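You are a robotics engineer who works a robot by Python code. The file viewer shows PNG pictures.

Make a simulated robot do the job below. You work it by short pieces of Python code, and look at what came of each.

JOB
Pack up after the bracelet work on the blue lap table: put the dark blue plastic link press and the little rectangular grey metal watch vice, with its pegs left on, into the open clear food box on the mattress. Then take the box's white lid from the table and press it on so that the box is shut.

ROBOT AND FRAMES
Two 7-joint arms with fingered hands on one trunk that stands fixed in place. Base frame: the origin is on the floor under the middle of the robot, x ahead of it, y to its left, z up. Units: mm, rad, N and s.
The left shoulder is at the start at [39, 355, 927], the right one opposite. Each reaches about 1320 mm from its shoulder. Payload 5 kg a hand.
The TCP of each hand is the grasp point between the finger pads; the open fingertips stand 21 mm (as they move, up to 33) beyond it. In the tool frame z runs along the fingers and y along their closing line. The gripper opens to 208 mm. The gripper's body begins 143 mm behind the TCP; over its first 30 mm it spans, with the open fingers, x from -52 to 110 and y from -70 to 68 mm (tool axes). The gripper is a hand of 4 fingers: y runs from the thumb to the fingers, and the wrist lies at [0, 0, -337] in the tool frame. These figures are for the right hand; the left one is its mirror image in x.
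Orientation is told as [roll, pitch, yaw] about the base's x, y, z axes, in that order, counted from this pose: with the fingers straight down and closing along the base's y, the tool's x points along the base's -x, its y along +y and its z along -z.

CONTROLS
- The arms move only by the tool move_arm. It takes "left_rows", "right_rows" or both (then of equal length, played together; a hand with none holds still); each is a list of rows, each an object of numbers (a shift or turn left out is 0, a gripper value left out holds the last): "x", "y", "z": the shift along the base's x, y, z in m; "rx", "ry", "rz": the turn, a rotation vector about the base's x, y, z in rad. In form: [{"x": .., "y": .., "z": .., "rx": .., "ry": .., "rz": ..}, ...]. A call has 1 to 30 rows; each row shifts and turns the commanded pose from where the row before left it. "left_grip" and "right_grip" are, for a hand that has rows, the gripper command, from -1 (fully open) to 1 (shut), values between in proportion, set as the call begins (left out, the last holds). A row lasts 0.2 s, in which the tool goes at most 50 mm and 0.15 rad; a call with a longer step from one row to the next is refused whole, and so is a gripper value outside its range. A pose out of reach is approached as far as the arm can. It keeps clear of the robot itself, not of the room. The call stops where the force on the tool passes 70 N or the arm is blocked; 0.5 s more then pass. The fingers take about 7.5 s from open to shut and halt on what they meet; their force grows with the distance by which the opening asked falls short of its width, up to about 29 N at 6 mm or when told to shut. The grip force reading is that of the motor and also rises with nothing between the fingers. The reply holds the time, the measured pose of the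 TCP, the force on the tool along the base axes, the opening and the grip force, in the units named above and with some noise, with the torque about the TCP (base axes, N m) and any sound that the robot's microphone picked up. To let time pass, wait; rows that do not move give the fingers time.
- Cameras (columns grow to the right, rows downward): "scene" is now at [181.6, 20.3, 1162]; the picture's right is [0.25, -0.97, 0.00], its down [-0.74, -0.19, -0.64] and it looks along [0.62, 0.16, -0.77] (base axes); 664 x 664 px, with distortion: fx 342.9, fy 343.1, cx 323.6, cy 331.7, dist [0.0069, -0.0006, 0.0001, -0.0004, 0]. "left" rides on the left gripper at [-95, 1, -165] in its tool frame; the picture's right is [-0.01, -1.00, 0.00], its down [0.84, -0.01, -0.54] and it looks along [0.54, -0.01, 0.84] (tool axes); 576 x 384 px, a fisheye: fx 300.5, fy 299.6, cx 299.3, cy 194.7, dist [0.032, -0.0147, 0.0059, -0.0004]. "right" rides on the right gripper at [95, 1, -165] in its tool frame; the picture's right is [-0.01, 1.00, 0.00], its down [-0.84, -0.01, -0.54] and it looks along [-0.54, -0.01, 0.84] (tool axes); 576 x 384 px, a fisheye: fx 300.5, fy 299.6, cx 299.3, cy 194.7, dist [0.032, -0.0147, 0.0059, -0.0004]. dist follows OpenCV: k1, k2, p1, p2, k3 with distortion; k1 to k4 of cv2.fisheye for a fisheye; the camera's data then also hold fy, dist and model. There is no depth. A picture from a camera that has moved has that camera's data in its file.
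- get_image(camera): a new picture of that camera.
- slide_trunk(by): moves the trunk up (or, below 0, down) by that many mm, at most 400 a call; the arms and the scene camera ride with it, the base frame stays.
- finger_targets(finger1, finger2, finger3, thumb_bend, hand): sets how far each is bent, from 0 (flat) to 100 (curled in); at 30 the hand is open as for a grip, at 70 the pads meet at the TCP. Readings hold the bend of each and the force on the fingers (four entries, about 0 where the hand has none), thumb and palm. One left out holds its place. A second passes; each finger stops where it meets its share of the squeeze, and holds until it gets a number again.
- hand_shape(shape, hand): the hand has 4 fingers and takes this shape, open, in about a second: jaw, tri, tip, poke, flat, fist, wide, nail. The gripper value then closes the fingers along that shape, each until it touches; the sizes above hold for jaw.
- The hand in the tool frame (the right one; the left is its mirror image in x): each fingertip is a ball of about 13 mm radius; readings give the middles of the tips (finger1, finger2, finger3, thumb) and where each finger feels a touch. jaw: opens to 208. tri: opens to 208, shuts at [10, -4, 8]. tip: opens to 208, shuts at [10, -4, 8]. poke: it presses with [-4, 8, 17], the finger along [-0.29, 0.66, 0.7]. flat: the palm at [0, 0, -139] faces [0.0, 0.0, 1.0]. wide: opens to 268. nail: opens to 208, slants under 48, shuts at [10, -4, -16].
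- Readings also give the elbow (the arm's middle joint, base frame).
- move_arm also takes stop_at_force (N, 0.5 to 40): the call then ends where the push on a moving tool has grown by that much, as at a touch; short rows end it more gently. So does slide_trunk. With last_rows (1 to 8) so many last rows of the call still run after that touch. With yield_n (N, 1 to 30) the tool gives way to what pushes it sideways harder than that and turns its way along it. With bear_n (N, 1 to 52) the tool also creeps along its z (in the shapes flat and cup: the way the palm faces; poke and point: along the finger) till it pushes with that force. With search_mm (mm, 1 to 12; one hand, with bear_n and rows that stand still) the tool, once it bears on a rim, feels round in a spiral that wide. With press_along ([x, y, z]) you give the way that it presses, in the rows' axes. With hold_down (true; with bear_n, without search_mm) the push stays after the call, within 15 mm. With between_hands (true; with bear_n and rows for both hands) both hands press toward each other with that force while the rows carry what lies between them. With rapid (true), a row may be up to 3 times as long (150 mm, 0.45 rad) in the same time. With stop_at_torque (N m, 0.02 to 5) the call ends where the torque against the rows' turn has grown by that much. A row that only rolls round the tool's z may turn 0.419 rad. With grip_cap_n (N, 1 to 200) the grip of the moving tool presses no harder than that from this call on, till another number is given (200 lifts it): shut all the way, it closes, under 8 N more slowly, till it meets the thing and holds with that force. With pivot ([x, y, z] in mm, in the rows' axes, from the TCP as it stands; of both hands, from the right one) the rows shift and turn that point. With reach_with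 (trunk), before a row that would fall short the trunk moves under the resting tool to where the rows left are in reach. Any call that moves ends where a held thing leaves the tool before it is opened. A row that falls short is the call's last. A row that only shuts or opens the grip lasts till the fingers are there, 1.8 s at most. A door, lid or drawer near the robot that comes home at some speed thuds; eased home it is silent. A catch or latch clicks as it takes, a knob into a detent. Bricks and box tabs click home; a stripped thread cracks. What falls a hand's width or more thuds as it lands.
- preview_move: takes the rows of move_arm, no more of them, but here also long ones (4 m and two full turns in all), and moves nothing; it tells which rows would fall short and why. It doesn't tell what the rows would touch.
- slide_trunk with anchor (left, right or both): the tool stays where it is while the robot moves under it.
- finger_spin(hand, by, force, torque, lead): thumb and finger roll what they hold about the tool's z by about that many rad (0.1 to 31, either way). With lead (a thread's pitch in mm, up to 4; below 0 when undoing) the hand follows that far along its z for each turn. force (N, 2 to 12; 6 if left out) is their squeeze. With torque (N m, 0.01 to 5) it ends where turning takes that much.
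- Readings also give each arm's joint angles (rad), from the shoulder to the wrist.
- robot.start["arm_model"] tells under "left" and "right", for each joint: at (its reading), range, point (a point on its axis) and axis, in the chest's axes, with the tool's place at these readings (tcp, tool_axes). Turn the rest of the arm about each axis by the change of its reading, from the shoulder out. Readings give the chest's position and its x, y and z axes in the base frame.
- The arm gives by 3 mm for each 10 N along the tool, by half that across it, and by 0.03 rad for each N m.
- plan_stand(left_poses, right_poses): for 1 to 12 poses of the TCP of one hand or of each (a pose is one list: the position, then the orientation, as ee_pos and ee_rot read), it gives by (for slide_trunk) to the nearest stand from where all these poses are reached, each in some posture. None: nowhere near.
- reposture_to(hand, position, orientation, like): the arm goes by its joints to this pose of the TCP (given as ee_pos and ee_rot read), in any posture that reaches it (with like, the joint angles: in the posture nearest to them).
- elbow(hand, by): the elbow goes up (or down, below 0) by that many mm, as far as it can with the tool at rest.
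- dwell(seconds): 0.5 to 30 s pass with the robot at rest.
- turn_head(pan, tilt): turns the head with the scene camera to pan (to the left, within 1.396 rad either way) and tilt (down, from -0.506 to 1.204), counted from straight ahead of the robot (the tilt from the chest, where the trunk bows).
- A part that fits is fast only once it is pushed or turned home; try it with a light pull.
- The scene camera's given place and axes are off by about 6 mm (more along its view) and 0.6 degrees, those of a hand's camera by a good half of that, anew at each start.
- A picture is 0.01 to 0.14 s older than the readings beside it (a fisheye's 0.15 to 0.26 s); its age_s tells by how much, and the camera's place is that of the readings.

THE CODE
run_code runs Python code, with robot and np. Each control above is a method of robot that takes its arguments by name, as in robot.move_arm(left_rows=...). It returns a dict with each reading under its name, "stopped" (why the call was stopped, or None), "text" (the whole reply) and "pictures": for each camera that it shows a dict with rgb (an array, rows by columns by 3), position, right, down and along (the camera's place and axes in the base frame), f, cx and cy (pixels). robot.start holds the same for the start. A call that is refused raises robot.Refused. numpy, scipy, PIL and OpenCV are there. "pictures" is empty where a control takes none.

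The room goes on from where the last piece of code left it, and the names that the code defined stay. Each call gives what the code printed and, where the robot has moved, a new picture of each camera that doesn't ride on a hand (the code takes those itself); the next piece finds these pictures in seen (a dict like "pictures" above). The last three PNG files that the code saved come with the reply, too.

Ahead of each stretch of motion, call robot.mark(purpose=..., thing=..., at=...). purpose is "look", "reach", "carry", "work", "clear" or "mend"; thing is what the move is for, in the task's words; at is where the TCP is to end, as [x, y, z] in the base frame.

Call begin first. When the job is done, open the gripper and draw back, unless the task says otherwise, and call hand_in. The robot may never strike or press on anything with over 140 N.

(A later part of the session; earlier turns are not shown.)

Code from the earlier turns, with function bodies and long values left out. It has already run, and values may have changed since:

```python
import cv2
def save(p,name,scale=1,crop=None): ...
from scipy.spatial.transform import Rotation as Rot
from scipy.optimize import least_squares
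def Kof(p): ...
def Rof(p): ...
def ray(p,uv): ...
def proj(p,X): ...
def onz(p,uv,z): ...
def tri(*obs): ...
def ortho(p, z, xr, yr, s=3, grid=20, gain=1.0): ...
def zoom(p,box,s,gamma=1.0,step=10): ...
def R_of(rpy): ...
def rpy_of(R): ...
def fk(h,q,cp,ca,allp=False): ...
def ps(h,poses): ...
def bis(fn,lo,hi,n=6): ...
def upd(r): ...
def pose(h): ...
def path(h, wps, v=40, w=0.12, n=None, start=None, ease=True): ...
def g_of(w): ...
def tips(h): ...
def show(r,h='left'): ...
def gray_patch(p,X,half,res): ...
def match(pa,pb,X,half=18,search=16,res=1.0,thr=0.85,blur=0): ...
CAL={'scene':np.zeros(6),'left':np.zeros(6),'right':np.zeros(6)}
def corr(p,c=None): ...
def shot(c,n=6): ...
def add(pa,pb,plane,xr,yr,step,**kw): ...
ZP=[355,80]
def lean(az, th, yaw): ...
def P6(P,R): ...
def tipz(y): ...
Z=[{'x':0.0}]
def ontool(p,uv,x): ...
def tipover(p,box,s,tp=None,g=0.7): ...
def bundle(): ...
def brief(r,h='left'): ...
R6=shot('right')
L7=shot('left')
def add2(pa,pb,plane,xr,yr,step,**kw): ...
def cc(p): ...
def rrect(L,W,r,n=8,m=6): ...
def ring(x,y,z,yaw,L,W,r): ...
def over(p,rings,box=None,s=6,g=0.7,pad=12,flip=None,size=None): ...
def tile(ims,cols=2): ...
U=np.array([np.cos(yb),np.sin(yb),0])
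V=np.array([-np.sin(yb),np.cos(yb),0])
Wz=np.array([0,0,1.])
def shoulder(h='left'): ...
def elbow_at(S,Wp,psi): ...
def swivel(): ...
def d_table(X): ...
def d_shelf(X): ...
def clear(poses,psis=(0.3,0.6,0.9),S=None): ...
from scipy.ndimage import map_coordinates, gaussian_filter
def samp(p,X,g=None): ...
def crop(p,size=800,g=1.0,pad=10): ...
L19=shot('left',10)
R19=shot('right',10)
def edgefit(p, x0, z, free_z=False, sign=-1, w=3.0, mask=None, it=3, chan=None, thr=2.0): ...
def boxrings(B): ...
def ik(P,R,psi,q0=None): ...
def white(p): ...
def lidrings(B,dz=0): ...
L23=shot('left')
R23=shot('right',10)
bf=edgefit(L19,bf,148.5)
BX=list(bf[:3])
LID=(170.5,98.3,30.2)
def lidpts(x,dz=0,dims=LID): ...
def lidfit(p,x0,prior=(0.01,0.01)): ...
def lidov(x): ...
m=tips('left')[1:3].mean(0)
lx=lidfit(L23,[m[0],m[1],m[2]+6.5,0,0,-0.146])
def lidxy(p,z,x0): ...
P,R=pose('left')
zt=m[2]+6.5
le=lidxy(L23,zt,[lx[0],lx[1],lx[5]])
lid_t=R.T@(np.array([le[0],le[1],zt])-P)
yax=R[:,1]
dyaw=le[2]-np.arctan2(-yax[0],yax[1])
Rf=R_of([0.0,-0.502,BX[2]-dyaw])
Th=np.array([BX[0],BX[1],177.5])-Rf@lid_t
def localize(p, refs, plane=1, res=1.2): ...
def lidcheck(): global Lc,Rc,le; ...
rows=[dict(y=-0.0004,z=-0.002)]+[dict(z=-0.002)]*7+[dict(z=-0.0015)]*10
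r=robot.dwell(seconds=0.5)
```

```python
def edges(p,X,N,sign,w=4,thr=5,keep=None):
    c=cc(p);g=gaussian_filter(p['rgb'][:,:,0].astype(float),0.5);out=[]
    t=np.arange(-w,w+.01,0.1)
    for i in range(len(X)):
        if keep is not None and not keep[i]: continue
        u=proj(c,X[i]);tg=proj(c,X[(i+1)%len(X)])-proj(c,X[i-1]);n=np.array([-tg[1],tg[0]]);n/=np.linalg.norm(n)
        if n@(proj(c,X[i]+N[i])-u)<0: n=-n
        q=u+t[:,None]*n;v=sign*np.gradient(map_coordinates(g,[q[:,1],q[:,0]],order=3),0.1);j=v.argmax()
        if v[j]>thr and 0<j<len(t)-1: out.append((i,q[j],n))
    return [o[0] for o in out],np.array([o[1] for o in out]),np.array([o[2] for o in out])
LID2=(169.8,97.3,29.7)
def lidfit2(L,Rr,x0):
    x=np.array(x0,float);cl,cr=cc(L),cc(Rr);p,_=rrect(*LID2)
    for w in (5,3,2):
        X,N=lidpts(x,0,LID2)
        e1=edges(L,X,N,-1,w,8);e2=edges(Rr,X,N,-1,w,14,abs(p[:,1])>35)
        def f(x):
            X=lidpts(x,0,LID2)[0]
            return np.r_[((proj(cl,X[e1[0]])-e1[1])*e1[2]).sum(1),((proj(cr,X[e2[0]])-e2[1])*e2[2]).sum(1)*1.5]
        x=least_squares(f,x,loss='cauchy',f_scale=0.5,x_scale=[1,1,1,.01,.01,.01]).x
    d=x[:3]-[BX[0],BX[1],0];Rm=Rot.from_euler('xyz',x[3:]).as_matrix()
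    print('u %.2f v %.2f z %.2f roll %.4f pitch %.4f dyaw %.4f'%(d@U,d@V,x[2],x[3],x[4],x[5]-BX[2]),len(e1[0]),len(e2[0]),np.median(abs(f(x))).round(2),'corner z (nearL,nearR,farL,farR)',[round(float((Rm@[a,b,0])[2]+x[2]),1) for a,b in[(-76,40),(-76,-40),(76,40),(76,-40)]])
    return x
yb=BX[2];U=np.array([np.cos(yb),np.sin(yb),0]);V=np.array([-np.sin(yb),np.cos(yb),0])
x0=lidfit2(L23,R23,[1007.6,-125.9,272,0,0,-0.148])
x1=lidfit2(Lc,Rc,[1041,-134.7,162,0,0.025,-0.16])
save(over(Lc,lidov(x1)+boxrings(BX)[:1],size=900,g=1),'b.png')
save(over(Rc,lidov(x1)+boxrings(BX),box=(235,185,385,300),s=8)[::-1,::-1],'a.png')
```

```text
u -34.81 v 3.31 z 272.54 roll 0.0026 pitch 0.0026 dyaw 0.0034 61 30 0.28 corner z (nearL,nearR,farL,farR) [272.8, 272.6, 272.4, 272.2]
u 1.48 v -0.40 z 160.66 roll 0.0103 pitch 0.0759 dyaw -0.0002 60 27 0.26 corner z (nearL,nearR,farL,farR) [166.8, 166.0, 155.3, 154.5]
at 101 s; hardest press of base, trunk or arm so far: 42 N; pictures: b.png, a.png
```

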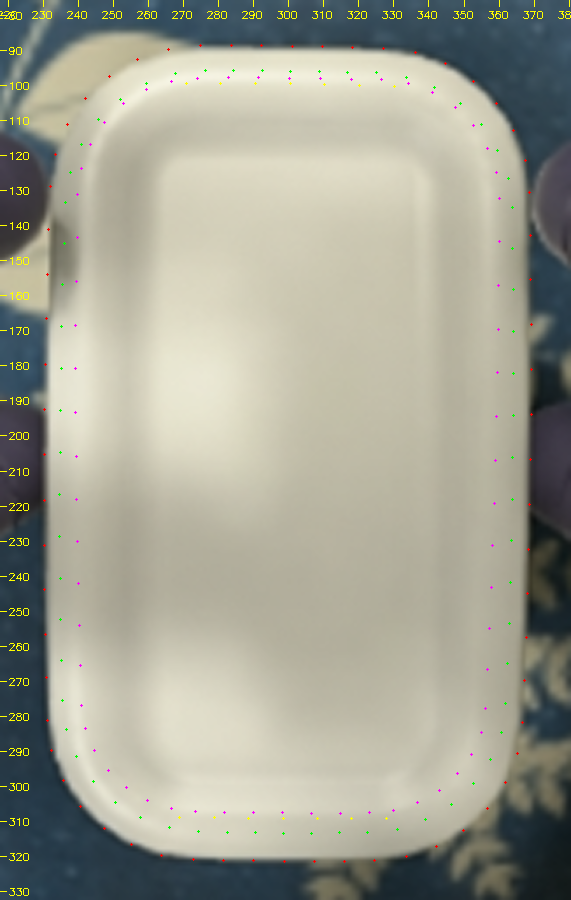

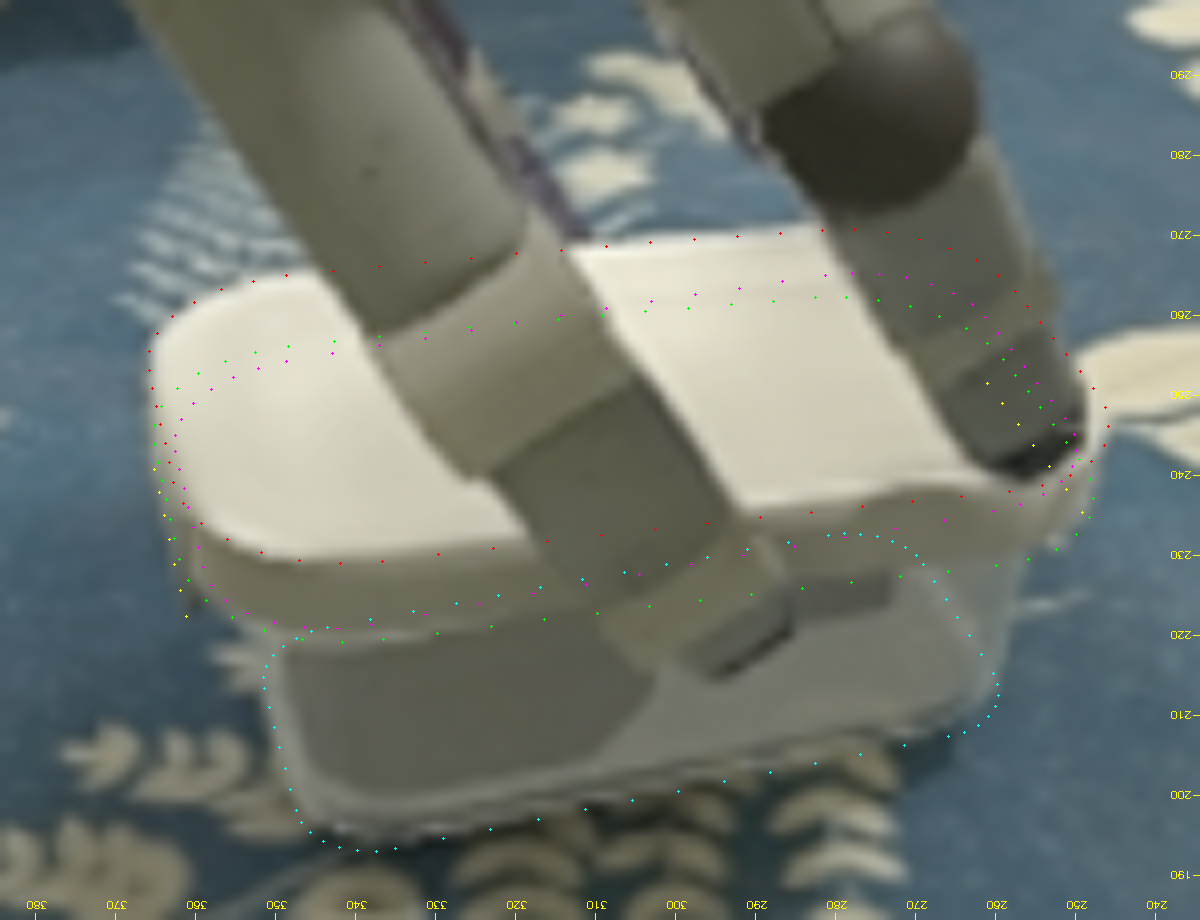

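```python
def sideview(p,v0,s=6,ur=(-100,100),zr=(80,180),g=0.7):
    us=np.arange(*ur,1/s);zs=np.arange(zr[1],zr[0],-1/s);Zz,Uu=np.meshgrid(zs,us,indexing='ij')
    X=np.array([BX[0],BX[1],0])+Uu.ravel()[:,None]*U+v0*V+Zz.ravel()[:,None]*Wz
    uv=proj(cc(p),X).astype(np.float32)
    im=cv2.remap(p['rgb'],uv[:,0].reshape(Zz.shape),uv[:,1].reshape(Zz.shape),cv2.INTER_CUBIC);im=(255*(im/255.)**g).astype(np.uint8)
    for u in range(ur[0],ur[1],10):
        cv2.putText(im,str(u),(int((u-ur[0])*s)-8,12),0,0.35,(255,255,0),1)
        for z in range(zr[0],zr[1],10): cv2.circle(im,(int((u-ur[0])*s),int((zr[1]-z)*s)),1,(255,0,0),-1)
    for z in range(zr[0],zr[1],10): cv2.putText(im,str(z),(0,int((zr[1]-z)*s)+4),0,0.35,(255,255,0),1)
    return im
def boxshift(pa,pb):
    a,b=sideview(pa,-30),sideview(pb,-30)
    for nm,(r0,r1,c0,c1) in dict(near=(400,520,160,330),handle=(290,390,800,1010)).items():
        m=cv2.matchTemplate(cv2.medianBlur(b,5)[r0-24:r1+24,c0-24:c1+24],cv2.medianBlur(a,5)[r0:r1,c0:c1],cv2.TM_CCOEFF_NORMED);i,j=np.unravel_index(m.argmax(),m.shape);print(nm,'du',round((j-24)/6,2),'dz',round(-(i-24)/6,2),m.max().round(2))
boxshift(R23,Rc)
save(np.vstack([sideview(R23,-45),sideview(Rc,-45)]),'a.png')
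save(np.hstack([zoom(R23,(385,278,415,330),16,0.6,5)[::-1,::-1],zoom(R23,(255,288,285,340),16,0.6,5)[::-1,::-1]]),'b.png')
```

```text
near du 0.0 dz 0.17 0.99
handle du 0.0 dz -0.67 0.87
at 101 s; hardest press of base, trunk or arm so far: 42 N; pictures: a.png, b.png
```

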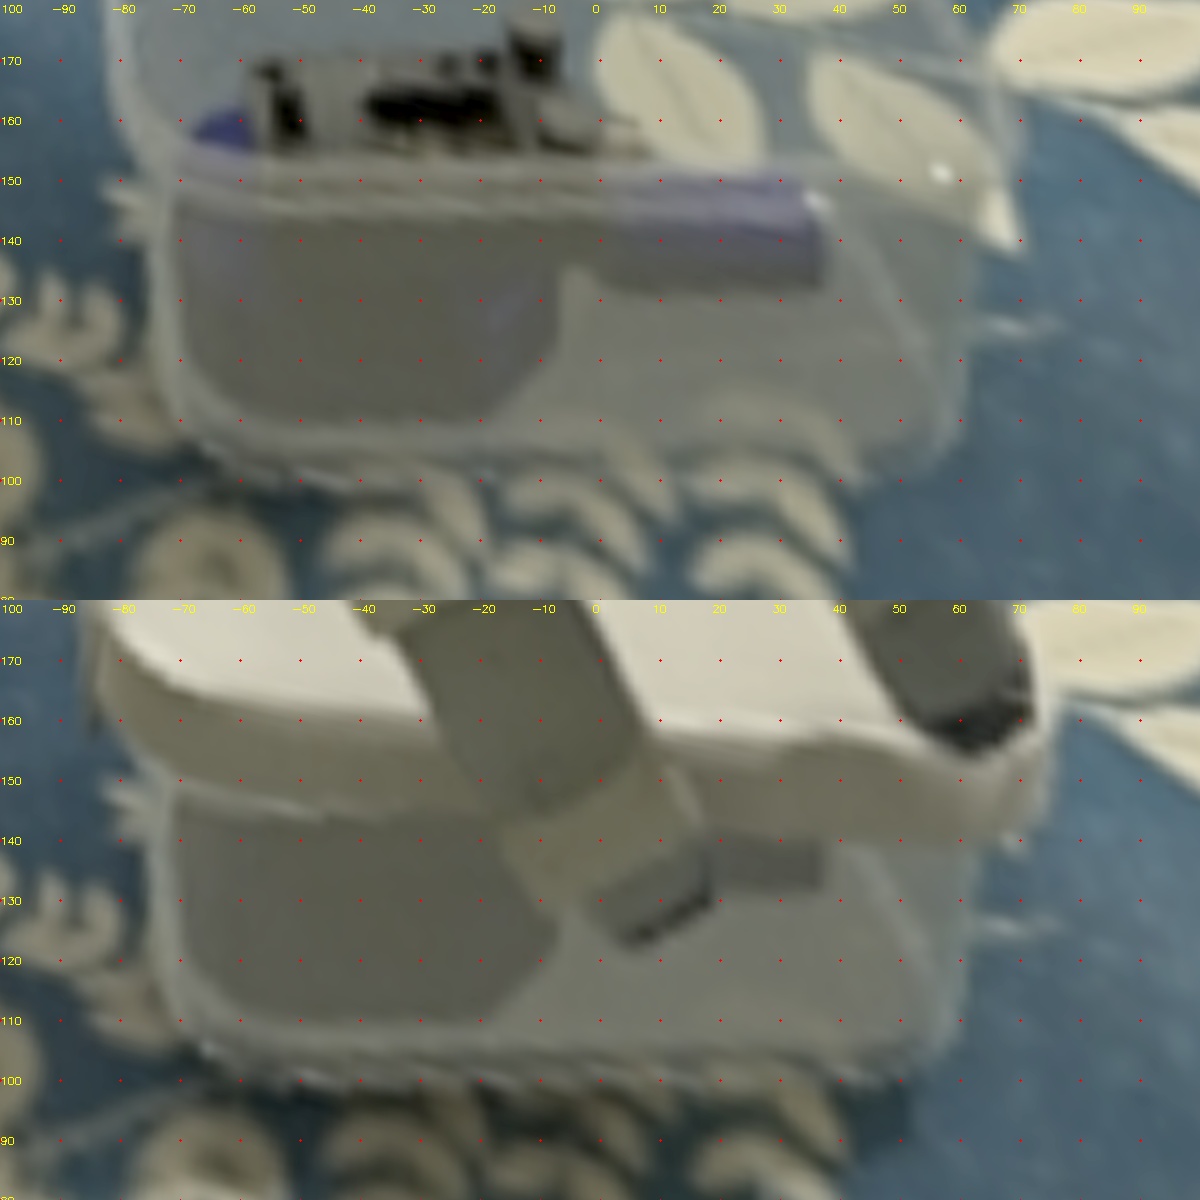

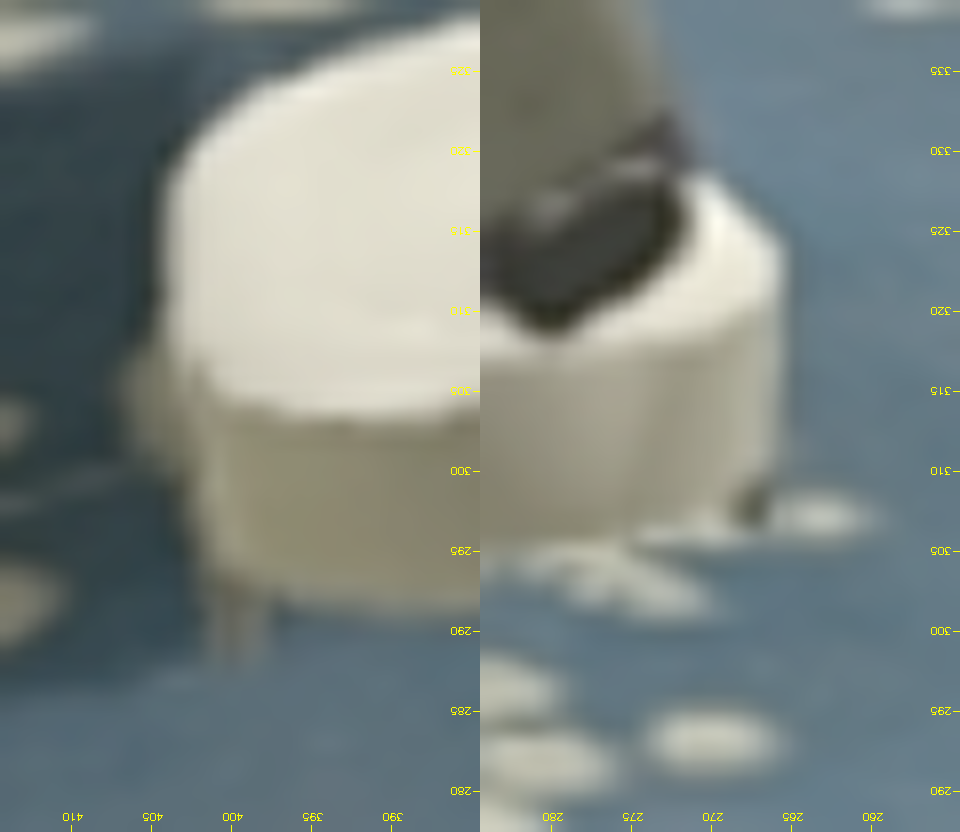

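```python
robot.mark(purpose='work',thing="box's white lid",at=[1060,-138,168])
d=(-U*0.5+V*0.1)/1000
r=robot.move_arm(left_rows=[dict(x=d[0],y=d[1])]*5+Z*6,bear_n=3,press_along=[0,0,-1]);brief(r)
def lidcheck(x0):
    global Lc,Rc
    Lc=shot('left');Rc=shot('right',10);localize(Lc,[L19]);localize(Rc,[R23])
    x=lidfit2(Lc,Rc,x0);boxshift(R23,Rc)
    save(tile([over(Rc,lidov(x)[:2],box=(235,185,385,290),s=8)[::-1,::-1],sideview(Rc,-47)],1),'a.png');return x
m=tips('left')[1:3].mean(0);print(m)
x2=lidcheck([m[0]+1,m[1],m[2]+7,0,max(0,(m[2]+7-154.3)/83),BX[2]])
```

```text
t 103.5 {'ee_pos': [1060.0, -137.5, 168.9], 'ee_rot': [0.0, -0.502, -0.149], 'contact_force': [0.5, 0.2, 3.7], 'mean force': [0.21, 0.34, 3.04], 'moment': [0.0, 0.06, -0.02], 'gripper_width': 98.0, 'gripper_force': 7.7, 'bend': [53.0, 52.0, 52.0, 53.0], 'finger forces': [0.0, 8.1, 7.6, 0.0, 0.1, 0.0], 'fingertips': [[-28.4, 56.9, 7.3], [28.5, 59.9, 8.9], [29.1, -59.1, 8.9], [-29.5, -56.0, 9.2]], 'touch': [None, [28.7, 49.1, 9.6], [29.0, -48.7, 9.6], None], 'joint angles': [1.44, -0.262, -1.04, 0.614, 0.485, -1.138, 2.26], 'elbow': [543.3, 194.2, 506.7]}
['trunk travel left (down, up): [-90.0, 531.0]', 'chest position: [82.4, 0.9, 711.9]', 'hardest press of base, trunk or arm so far: 42 N', 'stops so far: 1']
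[1039.3  -134.    147.25]
loc 79 [ 0.6944 -0.2829  0.2912 -0.0001  0.0021 -0.0002] 0.03841057657997738
loc 207 [-0.0105 -0.4789 -0.4876 -0.0007  0.0008  0.0011] 0.03686553770133827
u -2.23 v 0.76 z 157.12 roll -0.0086 pitch -0.0137 dyaw 0.0023 62 28 0.28 corner z (nearL,nearR,farL,farR) [155.7, 156.4, 157.8, 158.5]
near du -1.0 dz 0.67 0.97
handle du -1.17 dz -0.67 0.81
at 103 s; hardest press of base, trunk or arm so far: 42 N; pictures: scene, a.png
```

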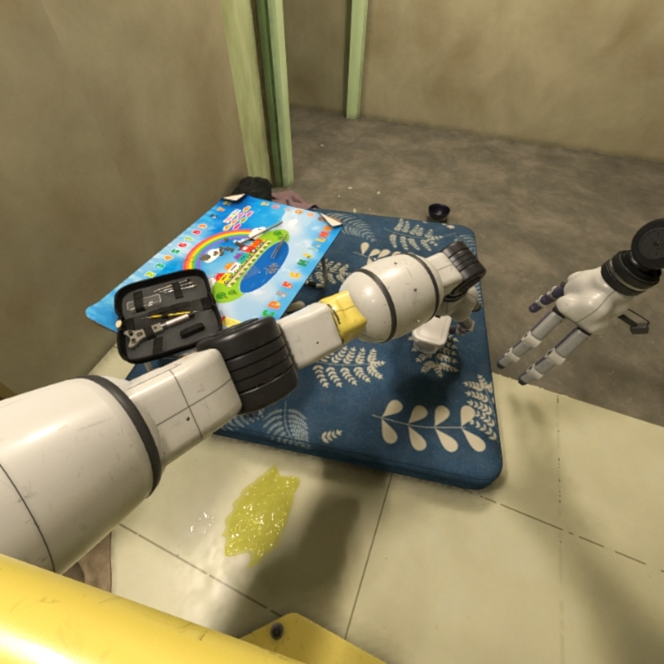

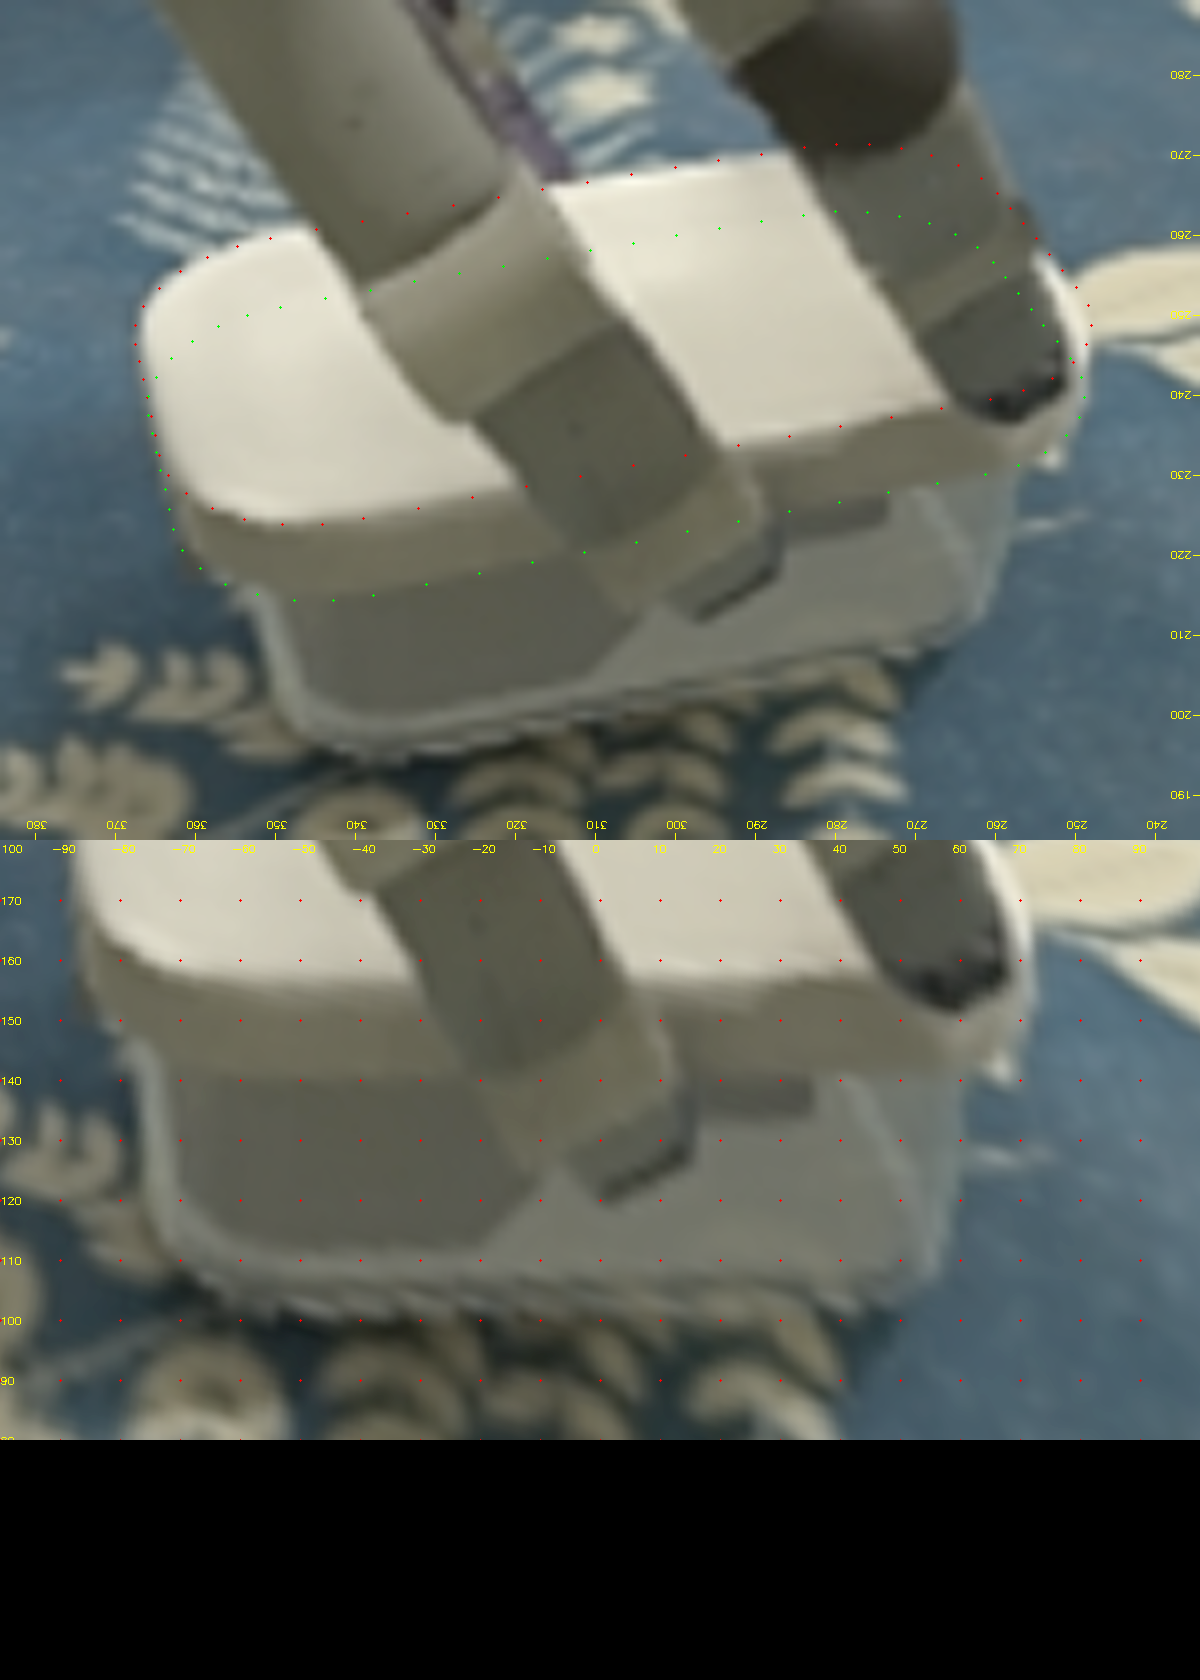

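```python
robot.mark(purpose='reach',thing="box's white lid",at=[1061,-137,197])
r=robot.move_arm(left_rows=Z*3,left_grip=g_of(106));brief(r)
ft=np.array(r['left_fingertips'])
if max(r['left_finger forces'][1:3])<0.5 and ft[1,1]-ft[2,1]>126:
    r=robot.move_arm(left_rows=[dict(z=z/1000) for z in (5,10,11,7)]+Z*2);brief(r)
x3=lidcheck(x2)
```

```text
t 104.8 {'ee_pos': [1059.9, -137.3, 168.5], 'ee_rot': [0.001, -0.503, -0.148], 'contact_force': [0.2, -0.2, 0.0], 'mean force': [-0.01, -0.02, 1.08], 'moment': [0.0, 0.0, 0.01], 'gripper_width': 105.8, 'gripper_force': 0.1, 'bend': [50.0, 49.0, 49.0, 50.0], 'finger forces': [0.0, 0.1, 0.1, 0.1, 0.0, 0.1], 'fingertips': [[-28.7, 65.4, 8.0], [29.2, 65.2, 7.7], [28.7, -66.9, 7.1], [-28.9, -64.6, 7.6]], 'joint angles': [1.438, -0.26, -1.042, 0.618, 0.483, -1.138, 2.262], 'elbow': [542.1, 195.6, 506.7]}
['trunk travel left (down, up): [-90.0, 531.0]', 'chest position: [82.5, 0.9, 711.9]', 'heard: snap', 'hardest press of base, trunk or arm so far: 42 N', 'stops so far: 1']
t 106.3 {'ee_pos': [1060.1, -137.1, 204.7], 'ee_rot': [0.001, -0.503, -0.148], 'contact_force': [-0.3, 0.6, -0.9], 'mean force': [0.29, -0.28, 0.2], 'moment': [-0.04, 0.01, 0.01], 'gripper_width': 105.8, 'gripper_force': 0.1, 'bend': [50.0, 49.0, 49.0, 50.0], 'finger forces': [0.0, 0.0, 0.1, 0.0, 0.1, 0.0], 'fingertips': [[-28.7, 65.4, 8.0], [29.2, 65.2, 7.7], [28.7, -66.9, 7.1], [-28.9, -64.6, 7.6]], 'joint angles': [1.452, -0.241, -1.023, 0.684, 0.483, -1.199, 2.265], 'elbow': [548.7, 203.2, 513.5]}
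['trunk travel left (down, up): [-90.0, 531.0]', 'chest position: [82.4, 0.9, 711.9]', 'hardest press of base, trunk or arm so far: 42 N', 'stops so far: 1']
loc 80 [-1.2027 -0.963   1.2339  0.0005  0.0002 -0.0009] 0.037354375384964555
loc 223 [ 0.0401 -1.0332 -0.3056 -0.0009  0.0009  0.0016] 0.05232057695103265
u -1.91 v 0.59 z 157.23 roll -0.0025 pitch -0.0070 dyaw -0.0008 61 34 0.3 corner z (nearL,nearR,farL,farR) [156.6, 156.8, 157.7, 157.9]
near du -1.17 dz 0.67 0.97
handle du -1.17 dz -0.83 0.86
at 106 s; hardest press of base, trunk or arm so far: 42 N; pictures: scene, a.png
```

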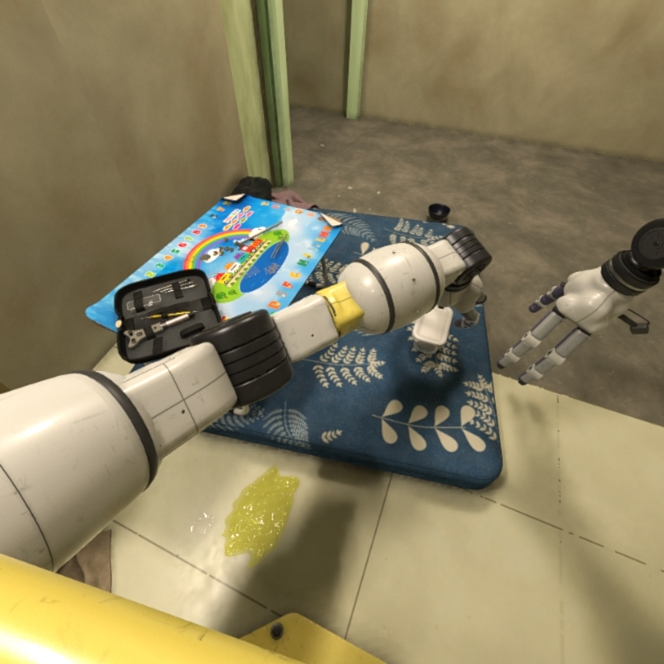

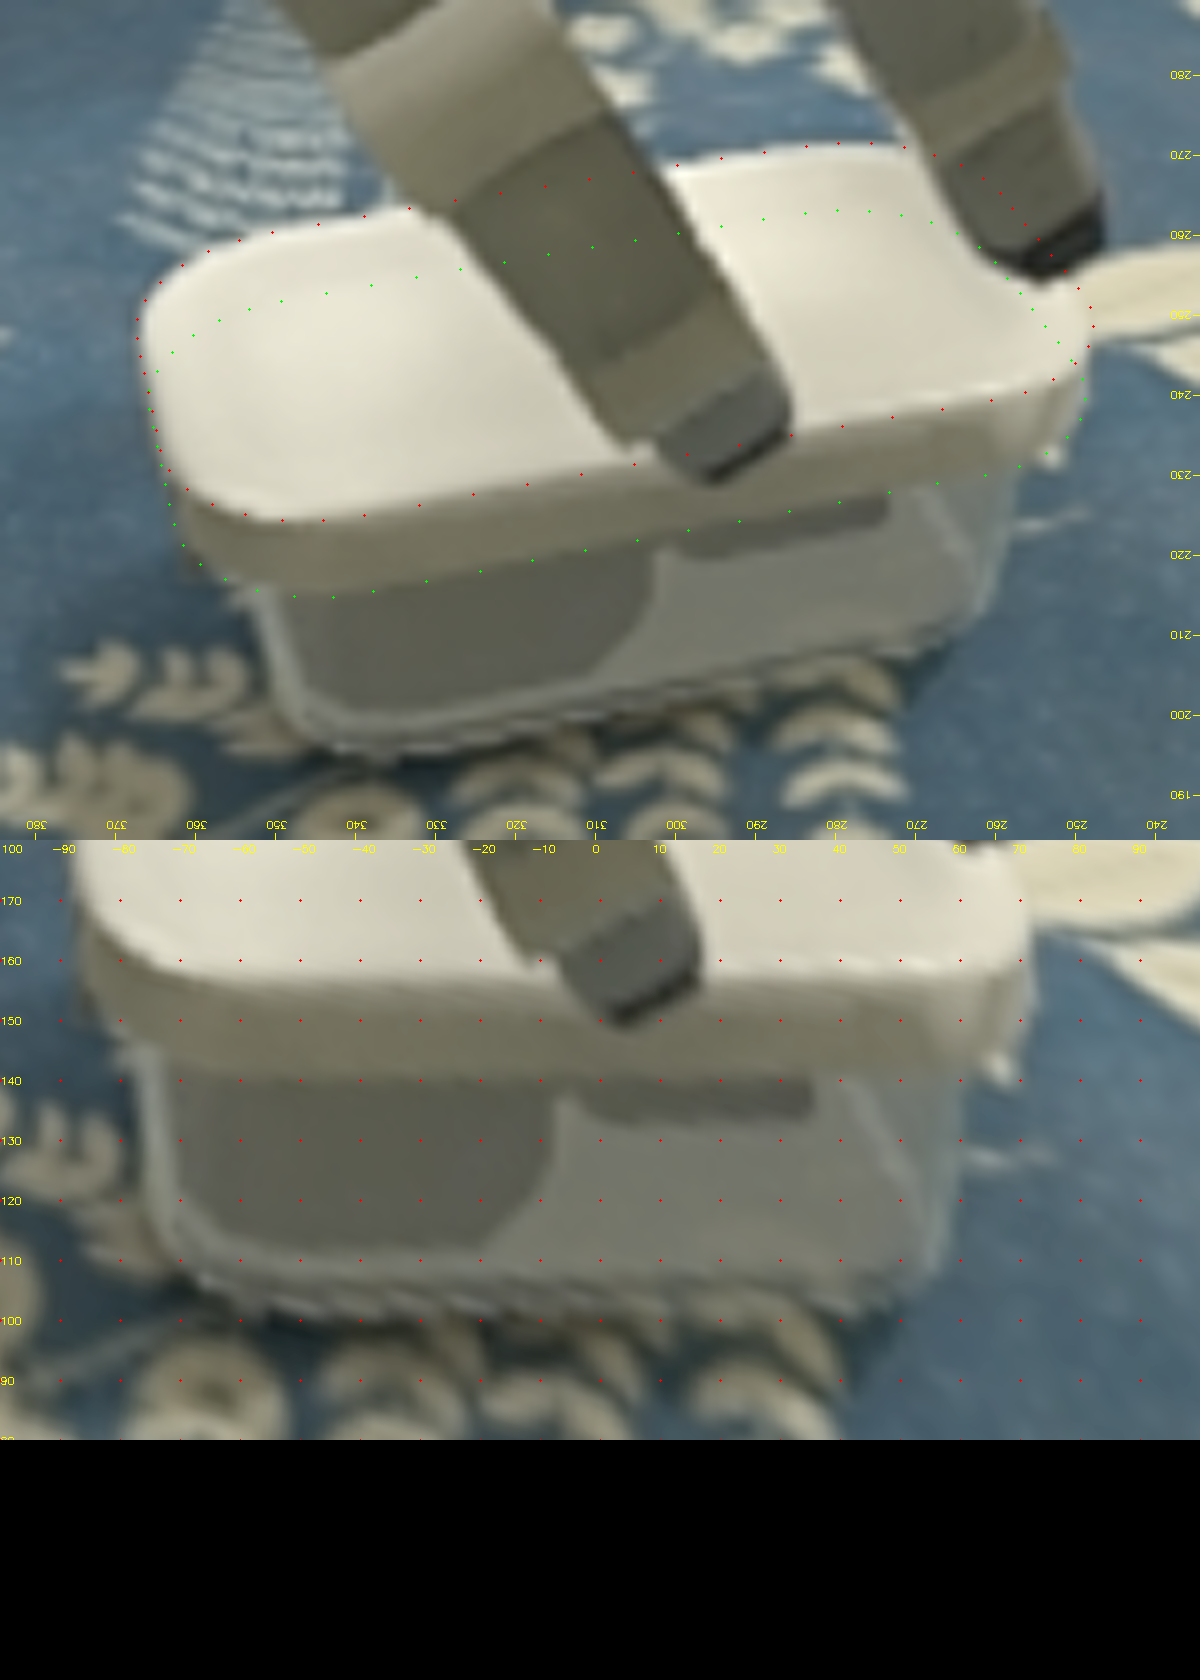

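```python
r=robot.move_arm(left_rows=[dict(z=-0.0007)]*8,left_grip=g_of(58));brief(r)
robot.mark(purpose='work',thing="box's white lid",at=[1060,-137,190])
r=robot.move_arm(left_rows=Z*14,bear_n=25,press_along=[0,0,-1]);brief(r);print(tips('left'))
x4=lidcheck(x3)
```

```text
t 109.0 {'ee_pos': [1060.2, -136.6, 197.2], 'ee_rot': [0.002, -0.5, -0.148], 'contact_force': [0.2, -0.4, -0.1], 'moment': [-0.01, 0.01, 0.0], 'gripper_width': 57.5, 'gripper_force': 0.0, 'bend': [59.0, 59.0, 59.0, 59.0], 'finger forces': [0.1, 0.0, 0.0, 0.0, 0.0, 0.0], 'fingertips': [[-28.5, 40.7, 8.2], [28.7, 40.6, 7.5], [29.2, -41.5, 7.4], [-29.0, -42.2, 9.1]], 'joint angles': [1.45, -0.246, -1.023, 0.668, 0.482, -1.189, 2.262], 'elbow': [546.7, 200.3, 513.0]}
['trunk travel left (down, up): [-90.0, 531.0]', 'chest position: [82.5, 0.9, 711.9]', 'hardest press of base, trunk or arm so far: 42 N', 'stops so far: 1']
t 112.2 {'ee_pos': [1060.3, -137.7, 196.3], 'ee_rot': [0.005, -0.493, -0.155], 'contact_force': [-0.7, 4.0, 26.4], 'mean force': [0.04, 2.13, 22.63], 'moment': [0.19, 0.59, 0.1], 'gripper_width': 56.6, 'gripper_force': 0.0, 'bend': [59.0, 59.0, 59.0, 59.0], 'finger forces': [0.0, 11.7, 14.1, 0.0, 0.1, 0.1], 'fingertips': [[-28.5, 40.7, 8.2], [28.6, 41.4, 8.9], [29.2, -41.5, 7.4], [-29.0, -42.2, 9.1]], 'touch': [None, [36.9, 40.6, 23.4], [37.1, -38.9, 22.8], None], 'joint angles': [1.456, -0.26, -1.014, 0.641, 0.483, -1.183, 2.248], 'elbow': [544.4, 192.7, 513.4]}
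['trunk travel left (down, up): [-90.0, 531.0]', 'chest position: [81.8, -0.5, 712.6]', 'hardest press of base, trunk or arm so far: 42 N', 'stops so far: 1']
[[1095.1 -101.9  202.7]
 [1045.9  -93.5  175.1]
 [1032.  -175.3  175.8]
 [1083.4 -184.   201.8]]
loc 83 [-0.9007 -0.4955 -0.3842  0.0008  0.0012  0.0003] 0.0432360170896402
loc 212 [-0.3722  0.8614  0.0855 -0.0002 -0.0002 -0.001 ] 0.07314135306747716
u -1.63 v 0.33 z 157.09 roll -0.0035 pitch -0.0082 dyaw -0.0049 42 29 0.29 corner z (nearL,nearR,farL,farR) [156.3, 156.6, 157.6, 157.9]
near du -1.0 dz 0.17 0.98
handle du -1.0 dz -1.17 0.84
at 112 s; hardest press of base, trunk or arm so far: 42 N; pictures: scene, a.png
```

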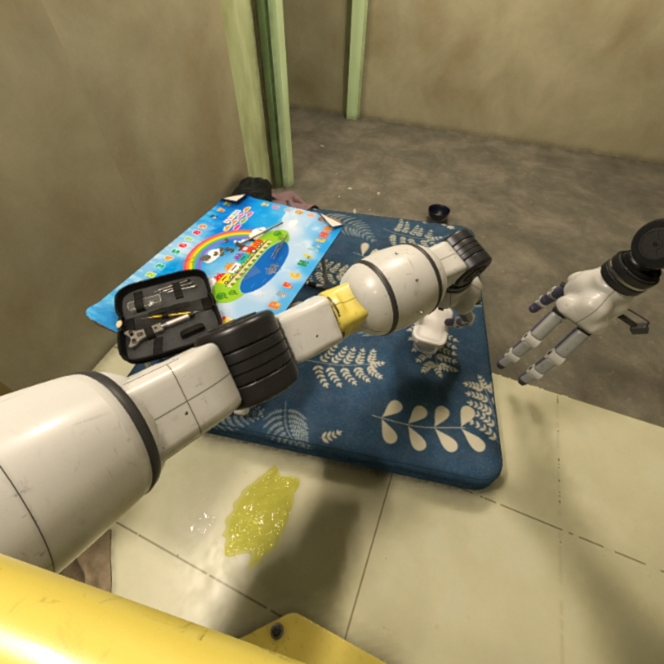

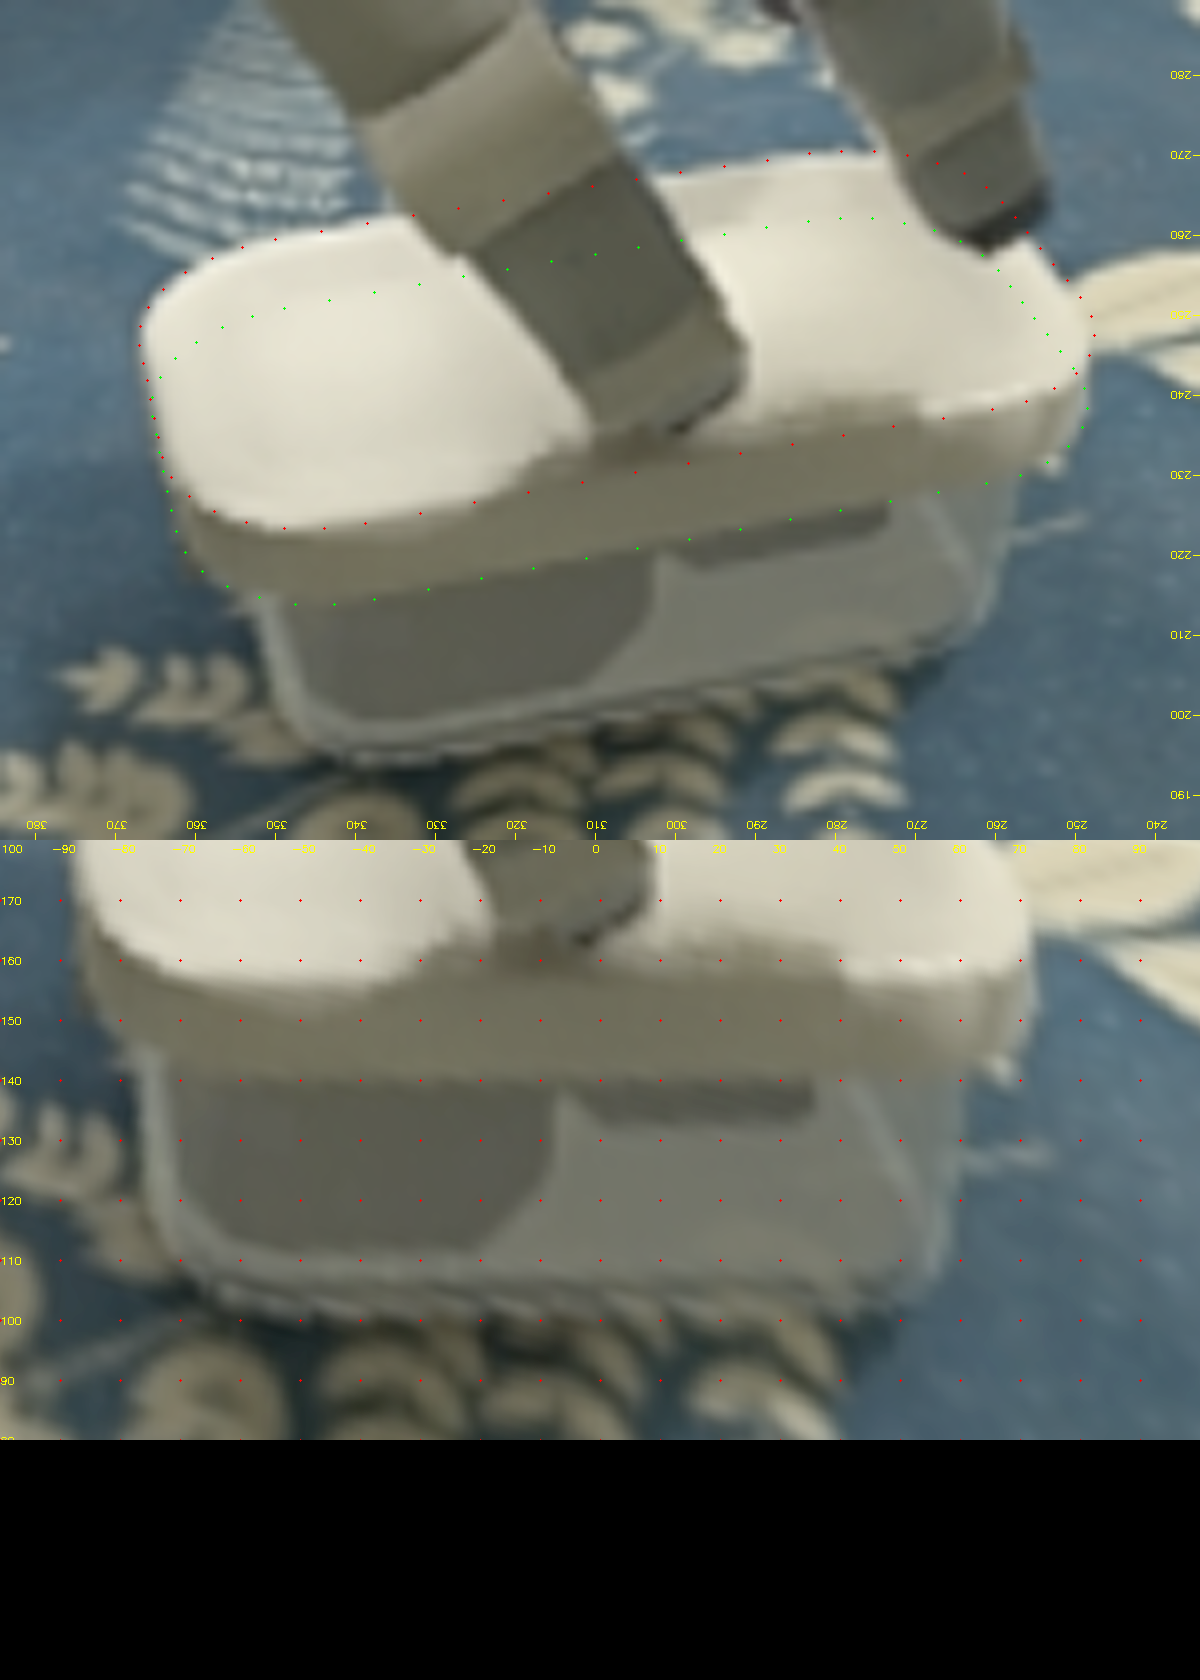

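```python
r=robot.move_arm(left_rows=Z*9,bear_n=46,press_along=[0,0,-1]);brief(r);print(tips('left'))
x5=lidcheck(x4)
```

```text
t 114.4 {'ee_pos': [1060.6, -138.2, 195.9], 'ee_rot': [0.004, -0.485, -0.157], 'contact_force': [-0.4, 7.3, 46.8], 'mean force': [-0.47, 6.18, 43.45], 'moment': [0.21, 1.05, 0.1], 'gripper_width': 57.0, 'gripper_force': 0.0, 'bend': [59.0, 59.0, 59.0, 59.0], 'finger forces': [0.0, 20.0, 26.6, 0.0, 0.0, 0.1], 'fingertips': [[-28.5, 40.7, 8.2], [28.8, 42.0, 8.1], [29.2, -41.5, 7.4], [-29.0, -42.2, 9.1]], 'touch': [None, [36.9, 41.0, 22.7], [36.7, -38.6, 22.1], None], 'joint angles': [1.461, -0.269, -1.005, 0.616, 0.487, -1.18, 2.232], 'elbow': [544.1, 191.9, 516.9]}
['trunk travel left (down, up): [-90.0, 531.0]', 'chest position: [80.6, -0.4, 712.5]', 'hardest press of base, trunk or arm so far: 42 N', 'stops so far: 1']
[[1095.6 -102.5  202.1]
 [1045.7  -93.3  175.5]
 [1032.1 -175.7  175.6]
 [1083.6 -184.5  201.2]]
loc 82 [ 0.2235 -0.9011  1.0658  0.0009  0.001  -0.    ] 0.041402067314812996
loc 211 [-0.4816 -0.6204  1.072   0.0007 -0.      0.0005] 0.07105949352641971
u -1.63 v 0.31 z 156.95 roll 0.0002 pitch -0.0056 dyaw -0.0017 42 30 0.21 corner z (nearL,nearR,farL,farR) [156.5, 156.5, 157.4, 157.4]
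near du -1.0 dz 0.17 0.98
handle du -0.83 dz -1.5 0.85
at 114 s; hardest press of base, trunk or arm so far: 42 N; pictures: scene, a.png
```

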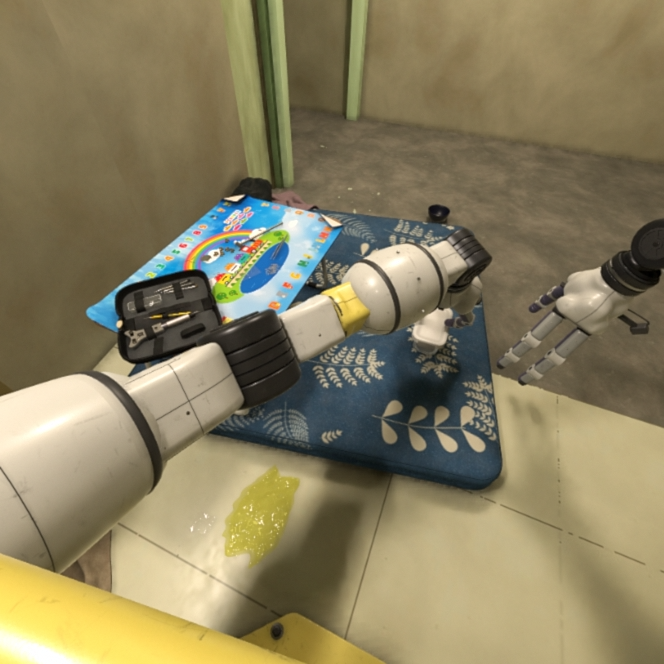

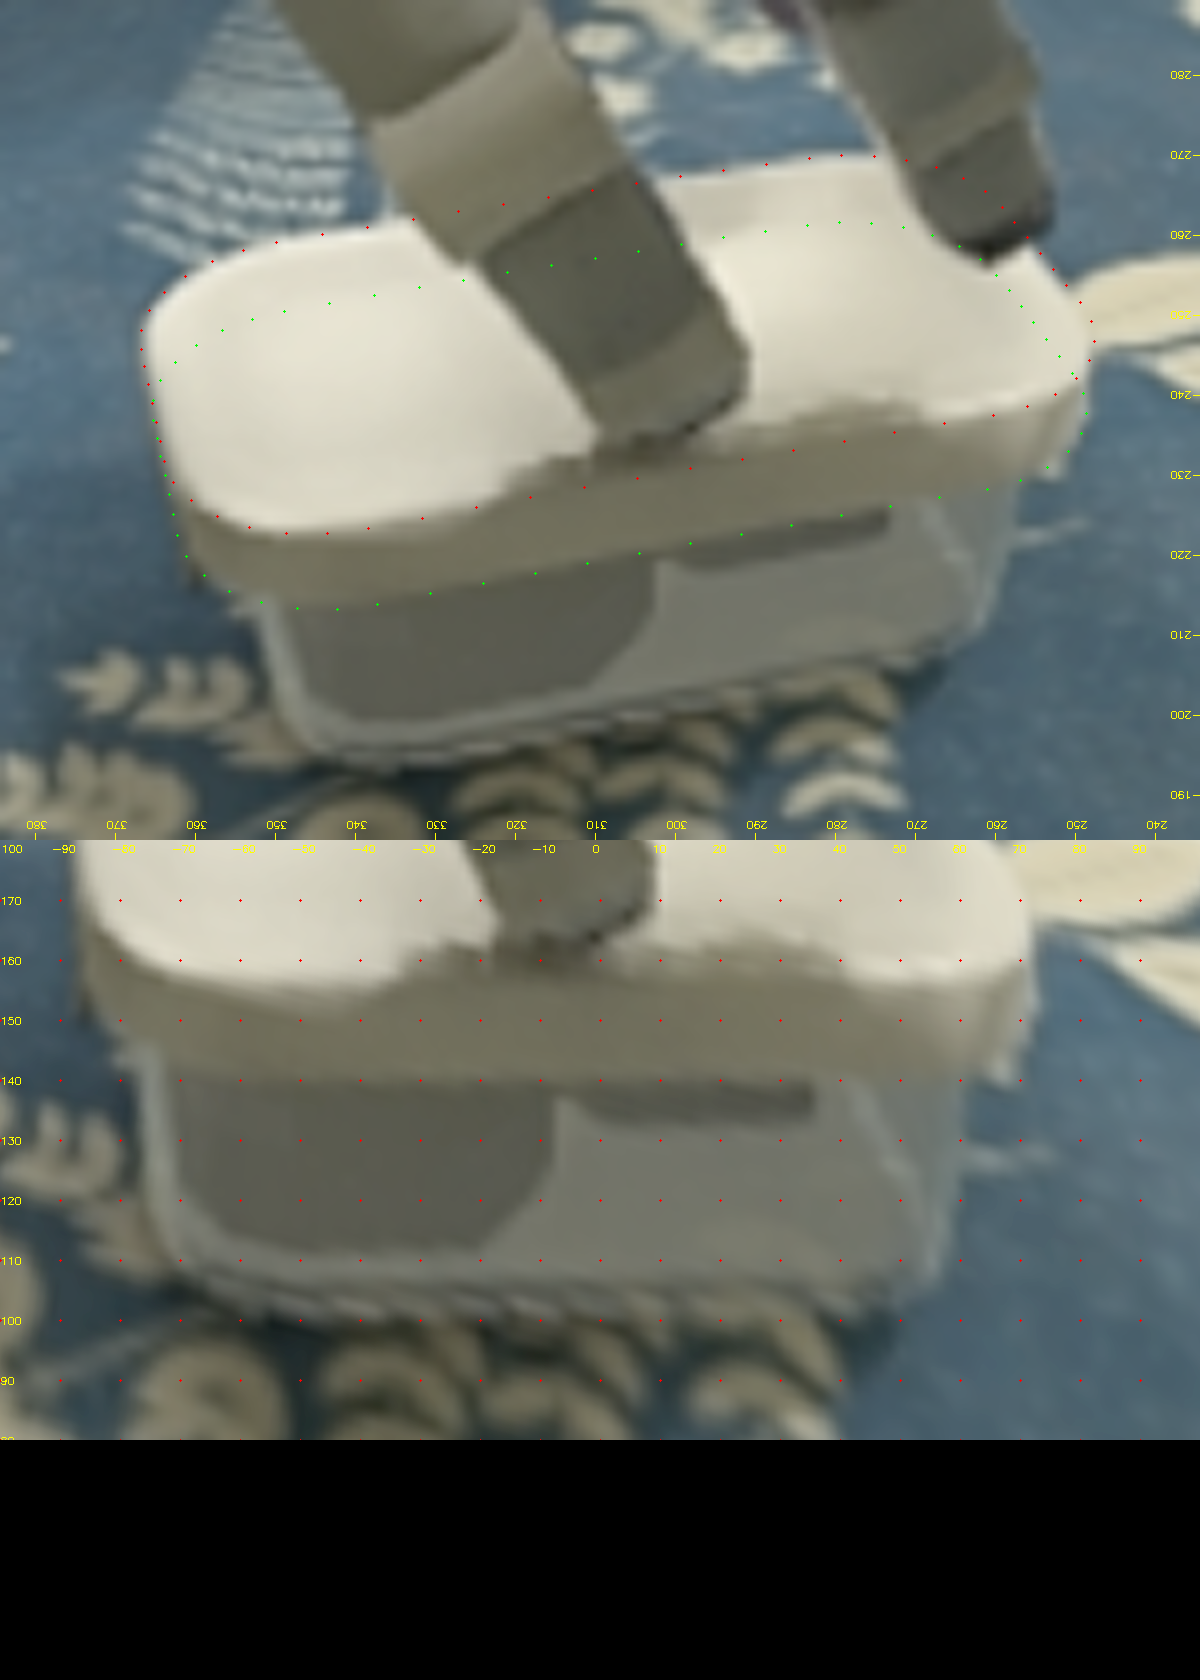

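```python
robot.mark(purpose='work',thing="box's white lid",at=[1060,-137,171])
r=robot.move_arm(left_rows=[dict(z=z/1000) for z in (4,6,6,4)]);brief(r);print(tips('left'))
if tips('left')[1:3,2].min()>178:
    r=robot.move_arm(left_rows=Z*8,left_grip=g_of(108));upd(r)
    P,R=pose('left');tg=np.array([x5[0],x5[1],150.]);d=tg-tips('left')[1:3].mean(0);print(d)
    r=robot.move_arm(left_rows=path('left',[(P+d,R)],v=10));brief(r);print(tips('left'))
```

```text
t 115.7 {'ee_pos': [1061.8, -137.1, 199.5], 'ee_rot': [0.001, -0.496, -0.155], 'contact_force': [-0.6, 1.1, 7.1], 'moment': [-0.15, 0.21, -0.08], 'gripper_width': 57.2, 'gripper_force': 0.0, 'bend': [59.0, 59.0, 55.0, 59.0], 'finger forces': [0.0, 1.1, 5.4, 0.0, 0.1, 0.1], 'fingertips': [[-28.5, 40.7, 8.2], [29.3, 41.3, 9.2], [28.8, -49.9, 10.2], [-29.0, -42.2, 9.1]], 'touch': [None, [36.3, 40.2, 24.3], [37.0, -49.8, 26.0], None], 'joint angles': [1.449, -0.251, -1.0, 0.66, 0.473, -1.192, 2.241], 'elbow': [543.3, 200.7, 510.4]}
['trunk travel left (down, up): [-90.0, 531.0]', 'chest position: [81.4, -0.1, 712.7]', 'hardest press of base, trunk or arm so far: 42 N', 'stops so far: 1']
[[1096.7 -101.3  205.9]
 [1047.   -93.   177.5]
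 [1033.9 -183.2  176.8]
 [1084.8 -183.4  205.3]]
at 116 s; hardest press of base, trunk or arm so far: 42 N; pictures: scene
```

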